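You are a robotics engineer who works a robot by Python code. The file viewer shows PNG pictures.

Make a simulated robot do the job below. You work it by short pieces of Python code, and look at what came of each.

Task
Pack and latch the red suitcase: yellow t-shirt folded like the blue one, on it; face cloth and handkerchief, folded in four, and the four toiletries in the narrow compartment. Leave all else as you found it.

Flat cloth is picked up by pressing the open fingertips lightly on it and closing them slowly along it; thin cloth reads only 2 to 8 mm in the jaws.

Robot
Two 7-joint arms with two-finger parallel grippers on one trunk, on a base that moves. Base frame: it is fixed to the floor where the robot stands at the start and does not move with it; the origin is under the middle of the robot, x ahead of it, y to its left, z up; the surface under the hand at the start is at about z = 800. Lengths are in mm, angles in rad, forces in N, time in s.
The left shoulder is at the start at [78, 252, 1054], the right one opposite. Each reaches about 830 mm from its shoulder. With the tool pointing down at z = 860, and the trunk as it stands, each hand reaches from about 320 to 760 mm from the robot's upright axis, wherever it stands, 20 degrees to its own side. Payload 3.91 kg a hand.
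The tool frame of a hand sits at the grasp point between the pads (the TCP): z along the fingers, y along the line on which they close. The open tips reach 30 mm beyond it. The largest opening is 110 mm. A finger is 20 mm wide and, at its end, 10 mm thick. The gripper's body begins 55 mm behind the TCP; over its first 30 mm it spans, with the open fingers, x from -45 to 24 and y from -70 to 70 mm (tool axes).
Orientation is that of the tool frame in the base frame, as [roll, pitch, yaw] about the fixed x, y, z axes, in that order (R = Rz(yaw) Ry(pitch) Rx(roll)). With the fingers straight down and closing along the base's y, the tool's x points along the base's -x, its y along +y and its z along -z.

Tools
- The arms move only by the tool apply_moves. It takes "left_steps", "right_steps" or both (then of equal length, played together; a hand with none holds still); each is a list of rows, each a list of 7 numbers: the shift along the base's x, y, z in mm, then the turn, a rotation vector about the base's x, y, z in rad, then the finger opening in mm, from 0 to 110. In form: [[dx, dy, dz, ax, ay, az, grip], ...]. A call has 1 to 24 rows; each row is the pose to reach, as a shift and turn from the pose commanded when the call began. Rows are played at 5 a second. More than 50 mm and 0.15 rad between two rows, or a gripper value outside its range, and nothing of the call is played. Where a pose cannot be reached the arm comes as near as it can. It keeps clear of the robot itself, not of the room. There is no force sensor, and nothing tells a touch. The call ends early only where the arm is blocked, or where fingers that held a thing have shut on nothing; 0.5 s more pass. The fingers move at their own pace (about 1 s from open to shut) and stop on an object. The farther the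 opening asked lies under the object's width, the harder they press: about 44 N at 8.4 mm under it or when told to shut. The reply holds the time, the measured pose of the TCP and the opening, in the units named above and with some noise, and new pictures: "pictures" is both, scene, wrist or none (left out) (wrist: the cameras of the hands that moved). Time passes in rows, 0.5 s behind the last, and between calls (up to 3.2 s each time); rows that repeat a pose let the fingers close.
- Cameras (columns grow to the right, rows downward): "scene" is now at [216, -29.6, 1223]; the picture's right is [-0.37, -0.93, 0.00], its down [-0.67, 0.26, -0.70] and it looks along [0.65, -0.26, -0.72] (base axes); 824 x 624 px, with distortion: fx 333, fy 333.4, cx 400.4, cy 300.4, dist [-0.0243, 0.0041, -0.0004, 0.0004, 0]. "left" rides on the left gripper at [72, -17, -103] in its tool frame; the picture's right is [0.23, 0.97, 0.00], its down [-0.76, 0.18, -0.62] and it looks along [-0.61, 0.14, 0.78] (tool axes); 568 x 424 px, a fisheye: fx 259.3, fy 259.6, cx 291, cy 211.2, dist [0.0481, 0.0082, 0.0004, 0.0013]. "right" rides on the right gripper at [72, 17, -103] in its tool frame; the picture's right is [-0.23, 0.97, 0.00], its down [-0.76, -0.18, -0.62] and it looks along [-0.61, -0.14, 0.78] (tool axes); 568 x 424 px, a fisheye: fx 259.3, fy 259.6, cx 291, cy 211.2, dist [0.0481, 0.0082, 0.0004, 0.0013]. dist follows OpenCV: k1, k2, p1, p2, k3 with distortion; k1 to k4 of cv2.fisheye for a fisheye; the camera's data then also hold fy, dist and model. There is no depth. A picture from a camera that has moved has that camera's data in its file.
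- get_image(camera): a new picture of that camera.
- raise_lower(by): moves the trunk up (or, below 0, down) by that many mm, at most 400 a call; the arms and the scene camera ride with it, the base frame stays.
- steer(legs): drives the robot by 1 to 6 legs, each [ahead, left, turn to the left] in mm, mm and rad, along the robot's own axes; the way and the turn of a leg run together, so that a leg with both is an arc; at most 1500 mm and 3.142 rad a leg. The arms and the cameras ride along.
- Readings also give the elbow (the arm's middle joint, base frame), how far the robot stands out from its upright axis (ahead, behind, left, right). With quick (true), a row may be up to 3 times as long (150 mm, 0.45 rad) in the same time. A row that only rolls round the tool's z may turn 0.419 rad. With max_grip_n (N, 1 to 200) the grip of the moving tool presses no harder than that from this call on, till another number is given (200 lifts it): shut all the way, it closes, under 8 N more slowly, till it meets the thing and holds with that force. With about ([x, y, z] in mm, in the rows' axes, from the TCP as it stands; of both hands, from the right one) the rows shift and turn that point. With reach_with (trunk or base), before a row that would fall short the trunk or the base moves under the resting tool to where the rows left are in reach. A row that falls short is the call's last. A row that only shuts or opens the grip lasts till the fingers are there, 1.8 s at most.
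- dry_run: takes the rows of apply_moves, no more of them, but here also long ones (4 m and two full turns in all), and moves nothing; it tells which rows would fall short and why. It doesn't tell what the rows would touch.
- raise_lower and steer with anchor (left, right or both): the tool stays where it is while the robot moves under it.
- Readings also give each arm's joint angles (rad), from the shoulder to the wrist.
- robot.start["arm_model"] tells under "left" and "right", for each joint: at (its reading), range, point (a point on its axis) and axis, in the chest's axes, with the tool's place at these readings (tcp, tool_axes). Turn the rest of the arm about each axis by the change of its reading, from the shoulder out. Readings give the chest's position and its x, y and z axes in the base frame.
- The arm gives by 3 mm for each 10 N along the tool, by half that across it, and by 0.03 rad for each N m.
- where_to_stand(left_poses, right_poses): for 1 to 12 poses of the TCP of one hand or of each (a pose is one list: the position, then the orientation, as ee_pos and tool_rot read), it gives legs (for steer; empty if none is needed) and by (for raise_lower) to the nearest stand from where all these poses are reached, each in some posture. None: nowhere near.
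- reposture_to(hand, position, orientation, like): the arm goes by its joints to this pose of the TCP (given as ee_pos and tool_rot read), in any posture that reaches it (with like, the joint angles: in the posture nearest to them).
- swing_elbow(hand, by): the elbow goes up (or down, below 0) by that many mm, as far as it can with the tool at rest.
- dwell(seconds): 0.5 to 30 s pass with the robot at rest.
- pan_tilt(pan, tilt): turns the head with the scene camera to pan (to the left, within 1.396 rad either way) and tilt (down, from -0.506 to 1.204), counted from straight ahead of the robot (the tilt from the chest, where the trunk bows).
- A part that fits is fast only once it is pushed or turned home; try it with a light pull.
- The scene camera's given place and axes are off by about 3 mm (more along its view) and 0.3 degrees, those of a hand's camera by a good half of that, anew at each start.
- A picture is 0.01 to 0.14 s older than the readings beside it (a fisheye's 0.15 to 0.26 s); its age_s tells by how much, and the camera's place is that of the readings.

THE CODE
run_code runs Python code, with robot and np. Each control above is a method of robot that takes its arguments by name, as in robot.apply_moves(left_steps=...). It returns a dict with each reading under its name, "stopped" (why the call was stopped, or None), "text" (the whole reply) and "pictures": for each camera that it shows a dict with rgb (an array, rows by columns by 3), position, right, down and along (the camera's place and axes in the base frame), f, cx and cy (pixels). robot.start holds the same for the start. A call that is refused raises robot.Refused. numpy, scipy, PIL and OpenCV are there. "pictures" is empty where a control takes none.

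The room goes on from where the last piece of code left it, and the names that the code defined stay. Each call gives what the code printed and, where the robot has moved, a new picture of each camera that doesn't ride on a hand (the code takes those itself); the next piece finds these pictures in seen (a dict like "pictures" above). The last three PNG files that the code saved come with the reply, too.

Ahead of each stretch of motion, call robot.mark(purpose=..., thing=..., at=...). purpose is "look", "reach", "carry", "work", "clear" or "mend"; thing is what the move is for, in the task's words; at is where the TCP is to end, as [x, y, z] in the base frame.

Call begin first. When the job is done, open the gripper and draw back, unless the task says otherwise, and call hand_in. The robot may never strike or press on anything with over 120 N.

Request:
begin()

```text
The code runs in /workdir/runs/start0.
time: 0.0
left_ee_pos: [420.0, 87.2, 1093.5]
left_tool_rot: [3.135, 0.0, 3.14]
left_finger_gap: 110.0
left_joint angles: [2.7, 0.473, -1.531, 1.806, -1.014, 1.737, -1.756]
left_elbow: [339.9, 377.1, 1218.9]
right_ee_pos: [449.8, -374.3, 989.6]
right_tool_rot: [-3.136, -0.007, -3.138]
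right_finger_gap: 110.0
right_joint angles: [0.131, 2.143, 0.522, 1.941, 2.058, -1.41, 0.597]
right_elbow: [183.9, -523.9, 1217.1]
trunk travel left (down, up): [-316.0, 198.0]
robot x, y, heading: [-2.1, 3.2, 0.003]
stands out: [500.0, 310.0, 440.0, 600.0]
chest position: [61.4, -0.1, 1064.9]
chest axes: [[0.8412, 0.0, -0.5408], [0.0, 1.0, 0.0], [0.5408, 0.0, 0.8412]]
head pan, tilt: [-0.375, 0.799]
at 0 s; pictures: scene
```

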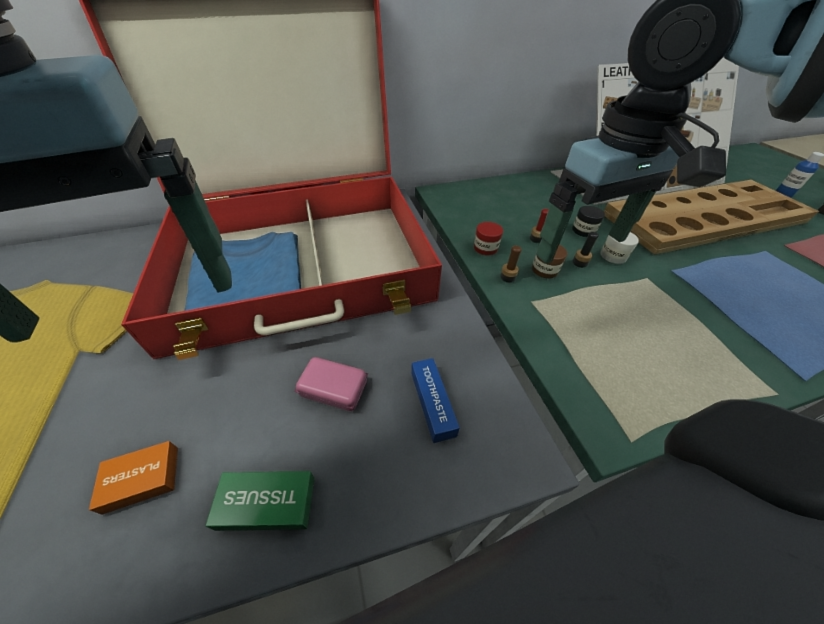

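```python
import json
print(robot.start.keys())
print(robot.start['text'] if 'text' in robot.start else '')
print(json.dumps(robot.start['arm_model'],default=lambda o: np.asarray(o).tolist()))
from PIL import Image
def save(p,name,scale=1):
    im=Image.fromarray(p['rgb'])
    if scale!=1: im=im.resize((int(im.width*scale),int(im.height*scale)),Image.LANCZOS)
    im.save(name)
P={}
for c in ['scene','left','right']:
    r=robot.get_image(camera=c)
    p=r['pictures'][c]; P[c+'0']=p
    print(c,{k:v for k,v in p.items() if k!='rgb'})
    save(p,c+'0.png',2)
```

```text
dict_keys(['stopped', 'text', 'time', 'left_ee_pos', 'left_tool_rot', 'left_finger_gap', 'left_joint angles', 'left_elbow', 'right_ee_pos', 'right_tool_rot', 'right_finger_gap', 'right_joint angles', 'right_elbow', 'trunk travel left (down, up)', 'robot x, y, heading', 'stands out', 'chest position', 'chest axes', 'head pan, tilt', 'pictures', 'arm_model'])
time: 0.0
left_ee_pos: [420.0, 87.2, 1093.5]
left_tool_rot: [3.135, 0.0, 3.14]
left_finger_gap: 110.0
left_joint angles: [2.7, 0.473, -1.531, 1.806, -1.014, 1.737, -1.756]
left_elbow: [339.9, 377.1, 1218.9]
right_ee_pos: [449.8, -374.3, 989.6]
right_tool_rot: [-3.136, -0.007, -3.138]
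right_finger_gap: 110.0
right_joint angles: [0.131, 2.143, 0.522, 1.941, 2.058, -1.41, 0.597]
right_elbow: [183.9, -523.9, 1217.1]
trunk travel left (down, up): [-316.0, 198.0]
robot x, y, heading: [-2.1, 3.2, 0.003]
stands out: [500.0, 310.0, 440.0, 600.0]
chest position: [61.4, -0.1, 1064.9]
chest axes: [[0.8412, 0.0, -0.5408], [0.0, 1.0, 0.0], [0.5408, 0.0, 0.8412]]
head pan, tilt: [-0.375, 0.799]
{"left": {"at": [2.70055, 0.47368, -1.53083, 1.80589, -1.01386, 1.73608, -1.75598], "range": [[-1.15192, 2.96706], [-0.40143, 2.56563], [-2.56563, 2.56563], [0.03491, 2.51327], [-2.86234, 2.86234], [-2.00713, 2.00713], [-3.00197, 3.00197]], "point": [[20.0, 182.0, 0.0], [20.0, 252.0, 0.0], [57.9, 297.5, 80.3], [151.2, 377.1, 280.7], [169.8, 288.8, 329.8], [183.5, 85.9, 377.8], [213.3, 86.3, 331.5]], "axis": [[0.0, -1.0, 0.0], [-0.9043, 0.0, 0.4269], [-0.3799, -0.4561, -0.8047], [0.9113, -0.0355, -0.4101], [-0.0656, 0.971, -0.2299], [0.8267, 0.1819, 0.5324], [-0.5404, -0.0068, 0.8414]], "slides": [false, false, false, false, false, false, false], "tcp": [286.2, 87.2, 217.9], "tool_axes": [[-0.8414, 0.0021, -0.5404], [-0.0018, 1.0, 0.0068], [0.5404, 0.0068, -0.8414]]}, "right": {"at": [0.13142, 2.14309, 0.52185, 1.94116, 2.05722, -1.41058, 0.5962], "range": [[-1.15192, 2.96706], [-0.40143, 2.56563], [-2.56563, 2.56563], [0.03491, 2.51327], [-2.86234, 2.86234], [-2.00713, 2.00713], [-3.00197, 3.00197]], "point": [[20.0, -182.0, 0.0], [20.0, -252.0, 0.0], [12.9, -335.9, 53.6], [20.5, -523.7, 194.5], [103.5, -489.6, 244.7], [265.5, -373.5, 307.1], [294.9, -373.7, 260.7]], "axis": [[0.0, -1.0, 0.0], [-0.9914, 0.0, -0.1311], [-0.071, -0.8407, 0.5369], [-0.5897, 0.4695, 0.6571], [0.7756, 0.5559, 0.2989], [0.4745, -0.8259, 0.3046], [0.5346, -0.0045, -0.8451]], "slides": [false, false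, false, false, false, false, false], "tcp": [367.1, -374.3, 146.6], "tool_axes": [[-0.8451, -0.0027, -0.5346], [0.0001, 1.0, -0.0053], [0.5346, -0.0045, -0.8451]]}}
scene {'position': array([ 216. ,  -29.6, 1223. ]), 'right': array([-0.3665, -0.9304,  0.    ]), 'down': array([-0.6673,  0.2629, -0.6968]), 'along': array([ 0.6483, -0.2554, -0.7173]), 'f': 333.0, 'cx': 400.4, 'cy': 300.4, 'fy': 333.4, 'dist': array([-0.0243,  0.0041, -0.0004,  0.0004,  0.    ]), 'model': 'radial', 'age_s': 0.045}
left {'position': array([ 347.3,   70.1, 1196.2]), 'right': array([-0.2269,  0.9739,  0.0063]), 'down': array([0.7619, 0.1736, 0.624 ]), 'along': array([ 0.6066,  0.1464, -0.7814]), 'f': 259.3, 'cx': 291.0, 'cy': 211.2, 'fy': 259.6, 'dist': array([0.0481, 0.0082, 0.0004, 0.0013]), 'model': 'fisheye', 'age_s': 0.179}
right {'position': array([ 377.9, -356.7, 1093.3]), 'right': array([ 0.2229,  0.9749, -0.0062]), 'down': array([ 0.7668, -0.1714,  0.6187]), 'along': array([ 0.6019, -0.1427, -0.7857]), 'f': 259.3, 'cx': 291.0, 'cy': 211.2, 'fy': 259.6, 'dist': array([0.0481, 0.0082, 0.0004, 0.0013]), 'model': 'fisheye', 'age_s': 0.159}
at 0 s; pictures: scene0.png, left0.png, right0.png
```

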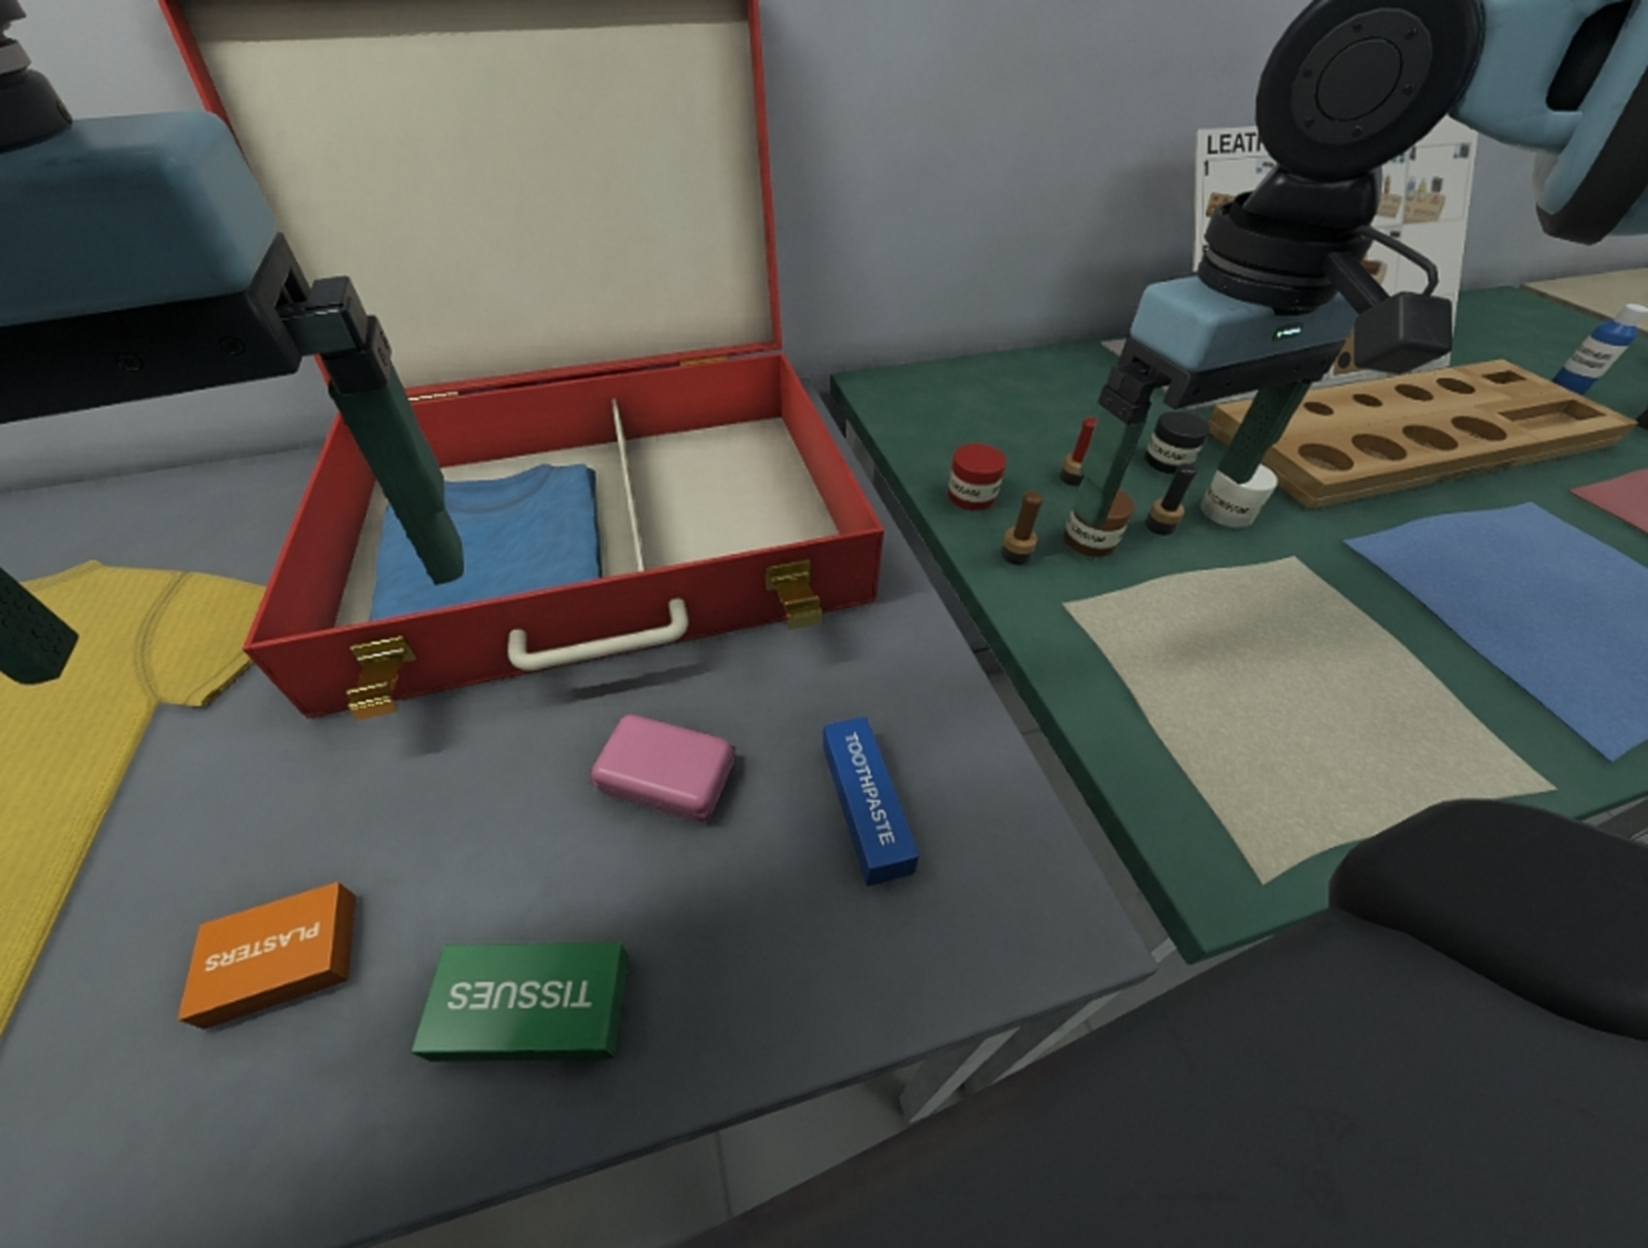

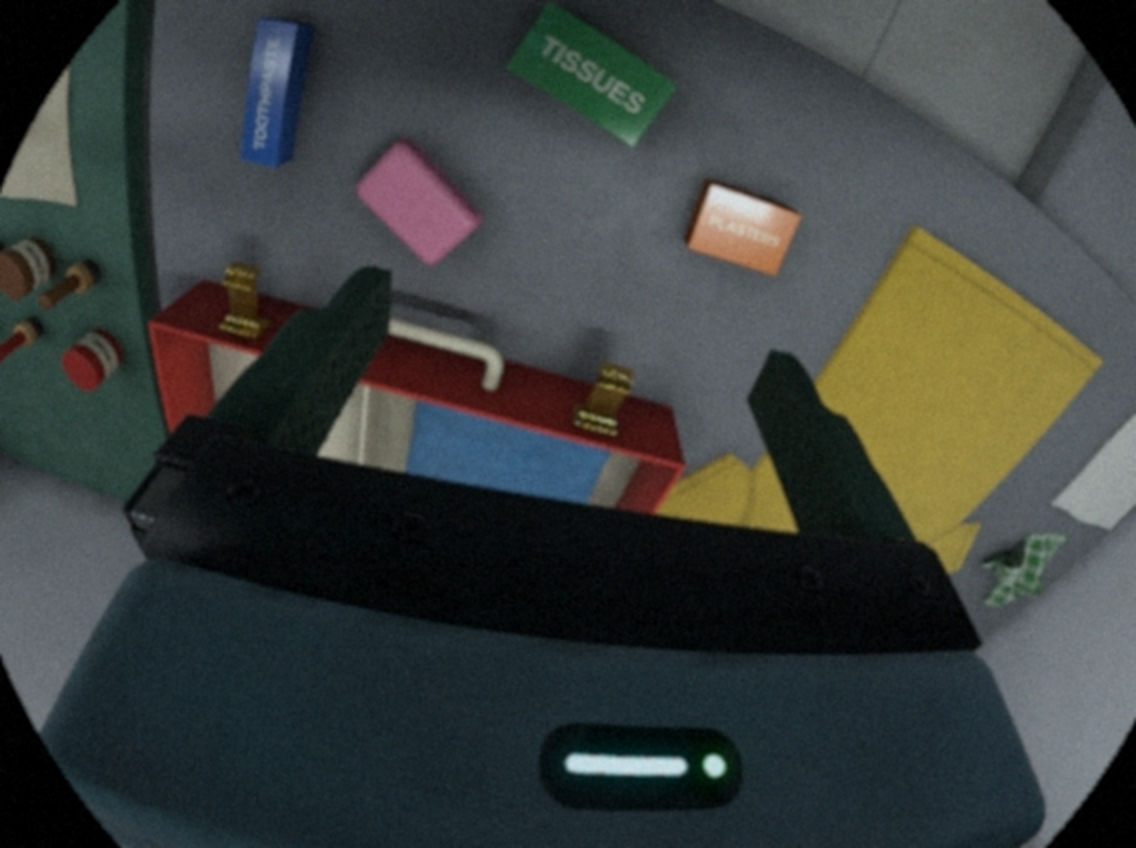

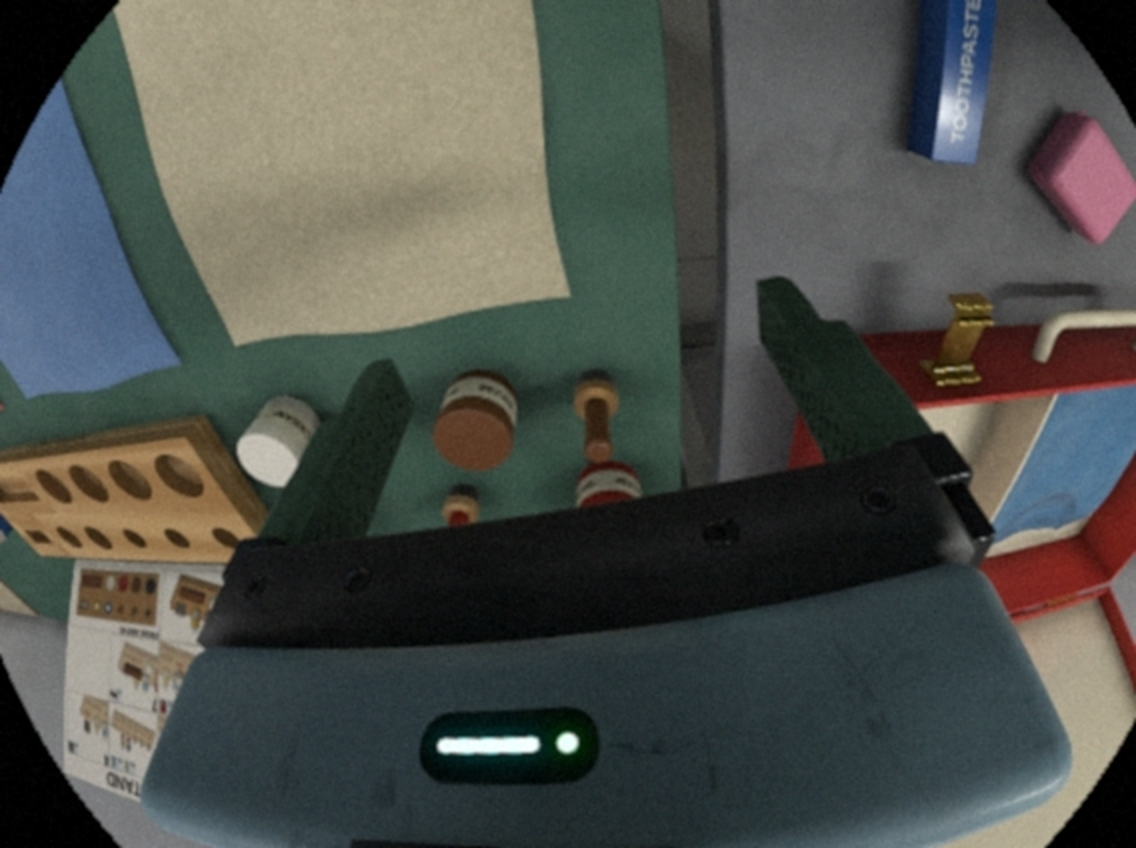

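```python
import cv2
from scipy.spatial.transform import Rotation as Rot
def ray(p,u,v):
    K=np.array([[p['f'],0,p['cx']],[0,p.get('fy',p['f']),p['cy']],[0,0,1.]])
    pt=np.array([[[u,v]]],float)
    if p['model']=='fisheye': n=cv2.fisheye.undistortPoints(pt,K,np.asarray(p['dist'],float))[0,0]
    else: n=cv2.undistortPoints(pt,K,np.asarray(p['dist'],float))[0,0]
    d=n[0]*np.asarray(p['right'])+n[1]*np.asarray(p['down'])+np.asarray(p['along'])
    return np.asarray(p['position'],float),d/np.linalg.norm(d)
def onz(p,u,v,z,s=1):
    if s!=1: u=(u+.5)/s-.5; v=(v+.5)/s-.5
    o,d=ray(p,u,v); return o+d*(z-o[2])/d[2]
def proj(p,X):
    X=np.atleast_2d(np.asarray(X,float))-p['position']
    c=np.stack([X@p['right'],X@p['down'],X@p['along']],1)
    if p['model']=='fisheye':
        r=np.hypot(c[:,0],c[:,1])+1e-9; th=np.arctan2(r,c[:,2]); k=p['dist']
        td=th*(1+k[0]*th**2+k[1]*th**4+k[2]*th**6+k[3]*th**8)
        return np.stack([p['cx']+p['f']*td*c[:,0]/r,p['cy']+p['fy']*td*c[:,1]/r],1)
    z=np.maximum(c[:,2],1e-3)
    x=c[:,0]/z;y=c[:,1]/z;r2=x*x+y*y;k1,k2,p1,p2,k3=p['dist']
    f=1+k1*r2+k2*r2**2+k3*r2**3
    xd=x*f+2*p1*x*y+p2*(r2+2*x*x); yd=y*f+p1*(r2+2*y*y)+2*p2*x*y
    return np.stack([p['cx']+p['f']*xd,p['cy']+p['fy']*yd],1)
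def tri(obs):
    A=np.zeros((3,3));b=np.zeros(3);rs=[]
    for ob in obs:
        p,u,v=ob[:3]; s=ob[3] if len(ob)>3 else 1
        if s!=1: u=(u+.5)/s-.5; v=(v+.5)/s-.5
        o,d=ray(p,u,v);M=np.eye(3)-np.outer(d,d);A+=M;b+=M@o;rs.append((o,M))
    X=np.linalg.solve(A,b)
    return X.round(1),[round(float(np.linalg.norm(M@(X-o))),1) for o,M in rs]
def ortho(p,x0,x1,y0,y1,z,name=None,res=0.7,grid=50):
    # picture up = +x, left = +y
    xs=np.arange(x1,x0,-res);ys=np.arange(y1,y0,-res)
    Y,X=np.meshgrid(ys,xs)
    uv=proj(p,np.stack([X.ravel(),Y.ravel(),np.full(X.size,z)],1)).astype(np.float32)
    im=cv2.remap(p['rgb'],uv[:,0].reshape(X.shape),uv[:,1].reshape(X.shape),cv2.INTER_CUBIC)
    raw=im.copy()
    if grid:
        ov=im.copy()
        for x in np.arange(np.ceil(x0/grid)*grid,x1,grid):
            r=int(round((x1-x)/res));cv2.line(ov,(0,r),(im.shape[1],r),(255,255,255),1)
        for y in np.arange(np.ceil(y0/grid)*grid,y1,grid):
            c=int(round((y1-y)/res));cv2.line(ov,(c,0),(c,im.shape[0]),(255,255,255),1)
        im=cv2.addWeighted(im,0.75,ov,0.25,0)
        for x in np.arange(np.ceil(x0/grid)*grid,x1,grid):
            r=int(round((x1-x)/res));cv2.putText(im,str(int(x)),(2,r-2),0,0.45,(0,255,255),1)
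        for y in np.arange(np.ceil(y0/grid)*grid,y1,grid):
            c=int(round((y1-y)/res));cv2.putText(im,str(int(y)),(c+2,12),0,0.45,(0,255,255),1)
    if name: Image.fromarray(im).save(name)
    return raw
def crop(p,u0,v0,u1,v1,name,s=5):
    Image.fromarray(p['rgb'][v0:v1,u0:u1]).resize(((u1-u0)*s,(v1-v0)*s),Image.BICUBIC).save(name)
robot.mark(purpose='look',thing='yellow t-shirt, face cloth and handkerchief',at=[420,87,1093])
r=robot.pan_tilt(pan=0.95,tilt=0.75)
P['s1']=r['pictures']['scene'];print(r['text'])
save(P['s1'],'s1.png',2)
```

```text
time: 1.9
left_ee_pos: [420.0, 87.2, 1093.5]
left_tool_rot: [3.135, 0.0, 3.14]
left_finger_gap: 110.0
left_joint angles: [2.7, 0.473, -1.531, 1.806, -1.014, 1.737, -1.756]
left_elbow: [339.9, 377.1, 1218.9]
right_ee_pos: [449.8, -374.3, 989.6]
right_tool_rot: [-3.136, -0.007, -3.138]
right_finger_gap: 110.0
right_joint angles: [0.131, 2.143, 0.522, 1.941, 2.058, -1.41, 0.597]
right_elbow: [183.9, -523.9, 1217.1]
trunk travel left (down, up): [-316.0, 198.0]
robot x, y, heading: [-2.1, 3.2, 0.003]
stands out: [500.0, 310.0, 440.0, 600.0]
chest position: [61.4, -0.1, 1064.9]
chest axes: [[0.8412, 0.0, -0.5408], [0.0, 1.0, 0.0], [0.5408, 0.0, 0.8412]]
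head pan, tilt: [0.948, 0.752]
at 2 s; pictures: scene, s1.png
```

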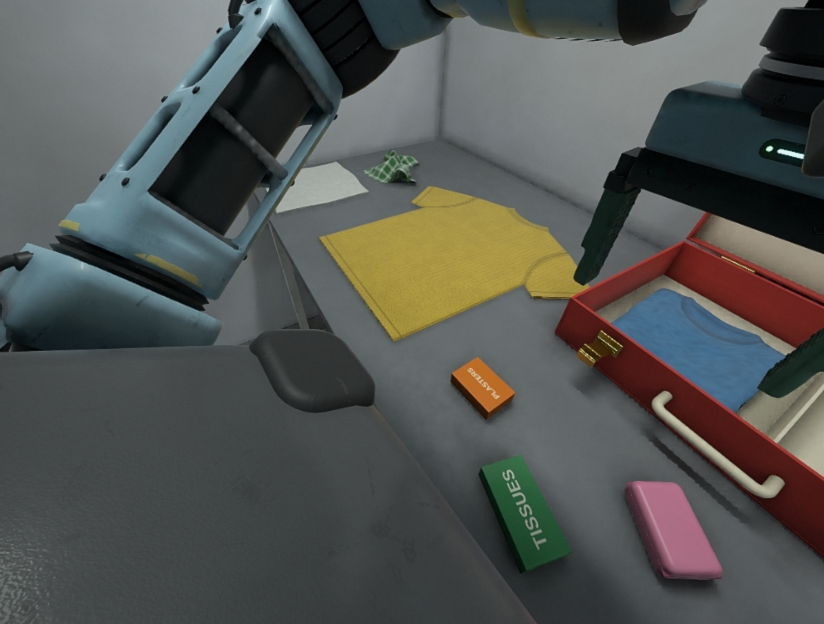

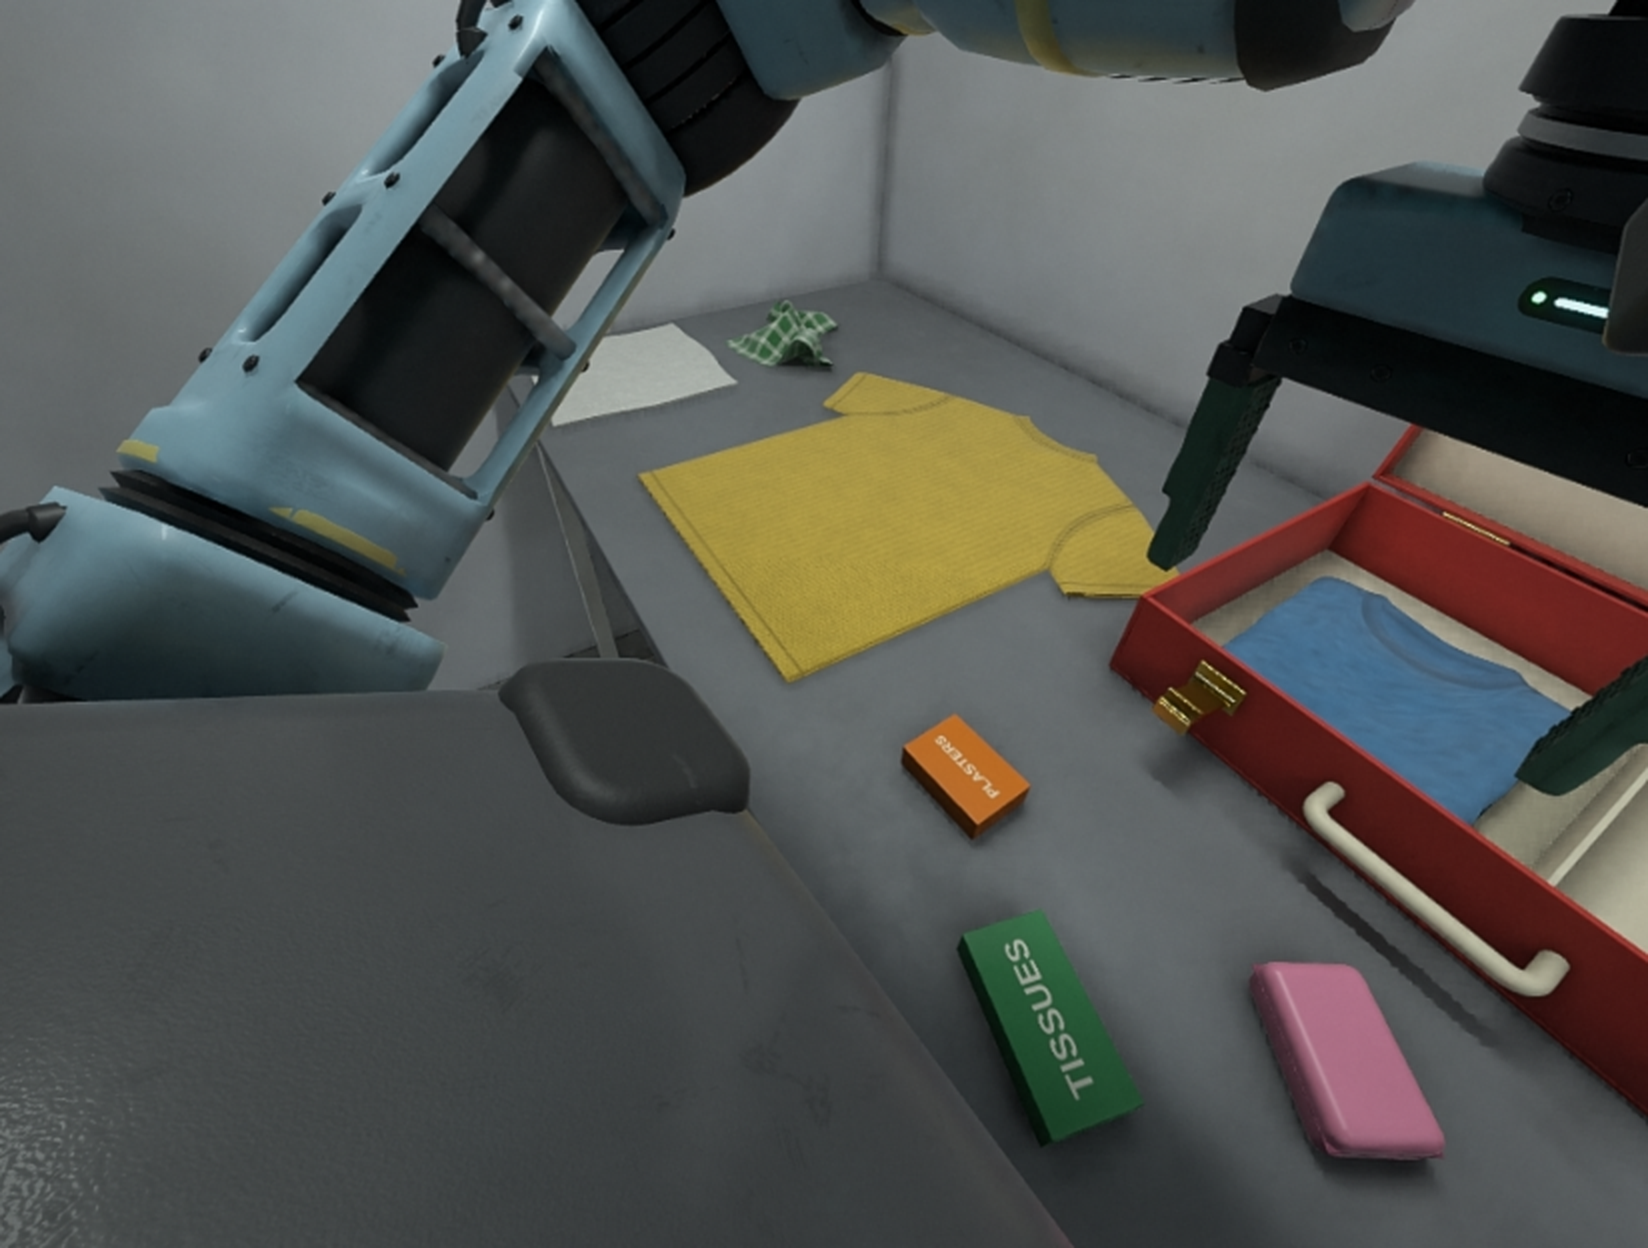

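```python
s0,s1,l0,r0=P['scene0'],P['s1'],P['left0'],P['right0']
print('shirt hem right',tri([(s1,790,682,2),(l0,916,227,2)]))
print('shirt hem left',tri([(s1,639,474,2),(l0,1102,363,2)]))
print('case FL top',tri([(s0,246,647,2),(l0,685,466,2),(s1,1143,596,2)]))
print('case FL bot',tri([(s0,308,716,2),(l0,673,408,2),(s1,1111,667,2)]))
print('case FR top',tri([(s0,883,531,2),(l0,149,323,2)]))
print('case FR bot',tri([(s0,877,599,2),(l0,203,283,2)]))
print('tooth',tri([(s0,824,725,2),(l0,272,167,2),(r0,977,163,2)]))
print('tooth',tri([(s0,865,718,2),(l0,240,159,2),(r0,931,162,2)]))
print('beige corner',tri([(s0,1062,604,2),(r0,571,296,2),(l0,77,206,2)]))
print('tissue',tri([(s0,445,943,2),(l0,634,146,2),(s1,1043,910,2)]))
print('tissue',tri([(s0,623,942,2),(l0,507,67,2),(s1,1143,1105,2)]))
ortho(s1,200,1100,-100,1400,800,'o1.png',res=1.0)
ortho(s0,200,1000,-400,500,800,'o0.png',res=0.8)
```

```text
shirt hem right (array([378.1, 347. , 830.7]), [3.6, 3.6])
shirt hem left (array([413.6, 687.8, 831. ]), [3.5, 3.5])
case FL top (array([616.5, 217.5, 885.5]), [4.2, 5.1, 1.0])
case FL bot (array([613.4, 216.2, 808.7]), [4.2, 6.0, 1.8])
case FR top (array([ 565.2, -235.4,  887.9]), [1.1, 1.1])
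case FR bot (array([ 572.6, -241. ,  801.1]), [2.6, 2.6])
tooth (array([ 451.8, -142.7,  824.3]), [4.7, 2.6, 2.4])
tooth (array([ 449.2, -173.5,  820.9]), [4.2, 3.4, 1.5])
beige corner (array([ 507.2, -394.1,  797.8]), [4.1, 1.8, 2.8])
tissue (array([393.6, 113.3, 836.1]), [4.9, 5.1, 0.8])
tissue (array([360.7,  22.3, 832. ]), [4.6, 4.1, 1.5])
at 2 s; pictures: o1.png, o0.png
```

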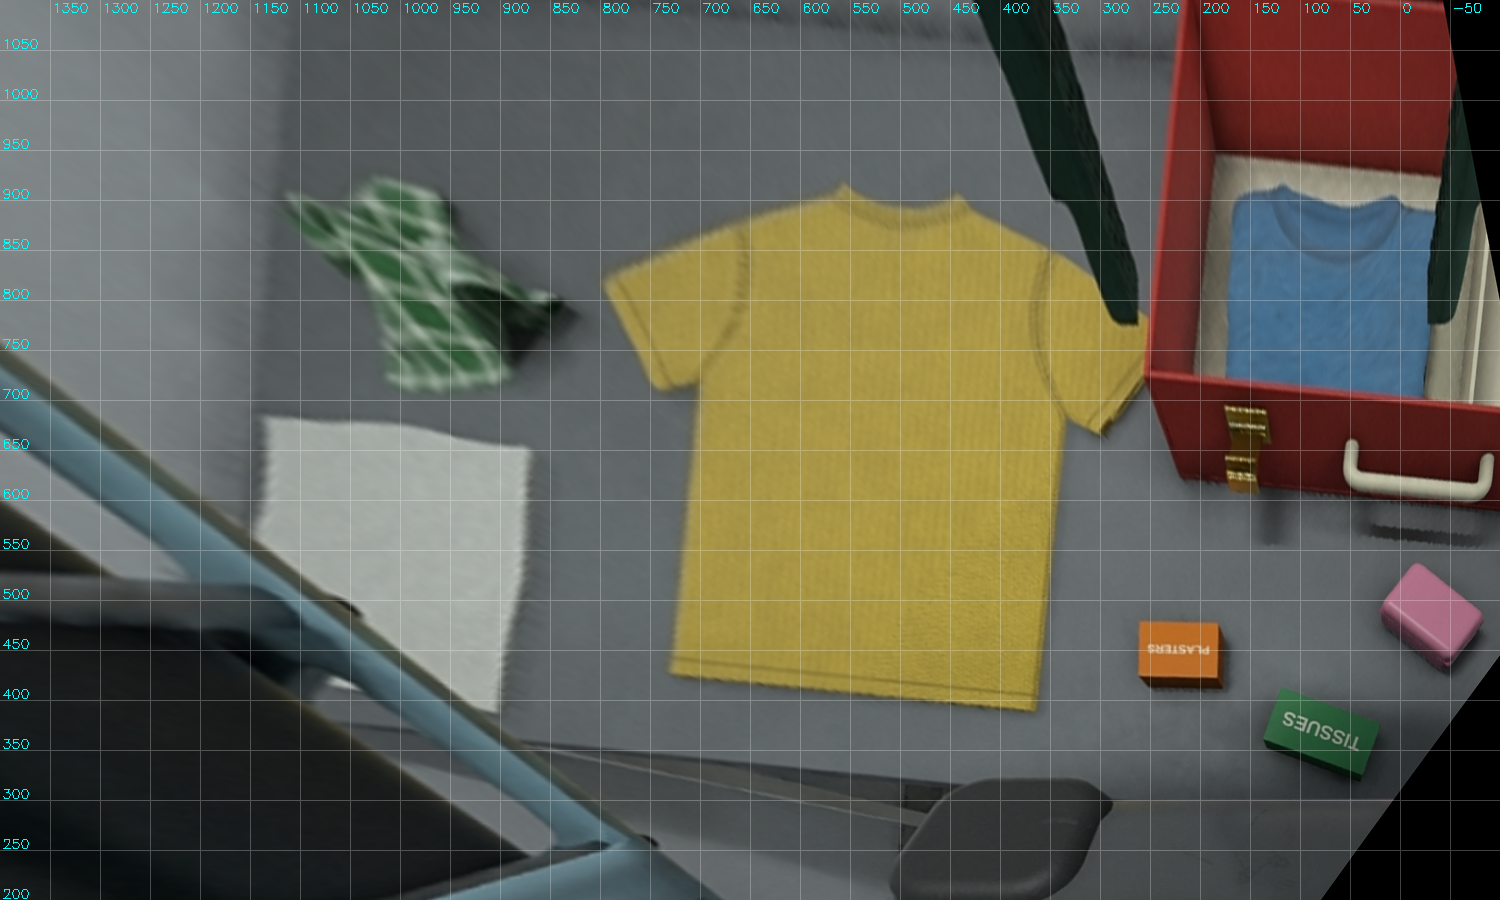

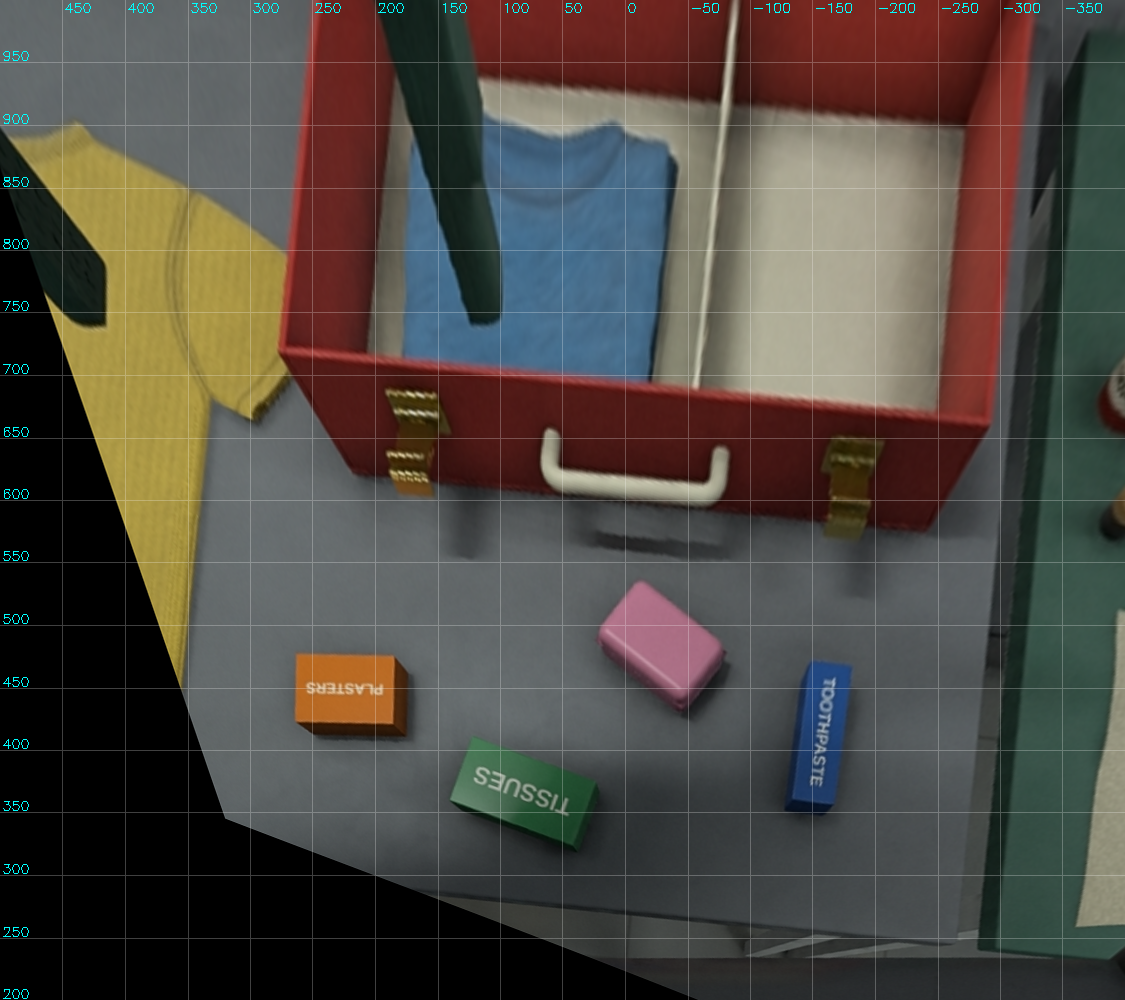

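```python
crop(s0,160,270,430,370,'c1.png',6)
crop(s1,500,200,800,430,'c2.png',5)
crop(s1,230,110,480,240,'c3.png',6)
PSI=-0.1
U=np.array([np.cos(PSI),np.sin(PSI),0]);V=np.array([-np.sin(PSI),np.cos(PSI),0]);Z=np.array([0,0,1.])
def W(u,v,z): return u*U+v*V+z*Z
def T(X): X=np.asarray(X,float); return np.array([X@U,X@V,X[2]]).round(1)
for x in [750,800,850,900]:
    print(x,robot.where_to_stand(left_poses=[[x,80,832,3.1416,0,3.1416]],right_poses=[[x,-80,832,3.1416,0,3.1416]]))
print(robot.dry_run(right_steps=[[400,294,-158,0,0,0,110]])['text'])
```

```text
750 {'stopped': None, 'text': 'legs: [[300.0, 225.0, 0.0], [0.0, 0.0, -0.262]]\nby: 100.0', 'legs': [[300.0, 225.0, 0.0], [0.0, 0.0, -0.262]], 'by': 100.0, 'pictures': {}}
800 {'stopped': None, 'text': 'legs: [[300.0, 225.0, 0.0], [0.0, 0.0, -0.262]]\nby: 100.0', 'legs': [[300.0, 225.0, 0.0], [0.0, 0.0, -0.262]], 'by': 100.0, 'pictures': {}}
850 {'stopped': None, 'text': 'legs: [[300.0, 225.0, 0.0], [0.0, 0.0, -0.262]]\nby: 100.0', 'legs': [[300.0, 225.0, 0.0], [0.0, 0.0, -0.262]], 'by': 100.0, 'pictures': {}}
900 {'stopped': None, 'text': 'legs: None\nby: None', 'legs': None, 'by': None, 'pictures': {}}
right hand would fall short: row 1 (row 1: joint 2 at its end (1 is at the shoulder); short by 289.0 mm and 0.0 rad; no clear posture reaches the last pose from here; it does with the base 200.0 mm ahead and 0.0 to the left and the trunk moved by -150.0; with reach_with the robot looks for a place from which the rows are in reach)
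at 2 s; pictures: scene, c1.png, c2.png, c3.png
```

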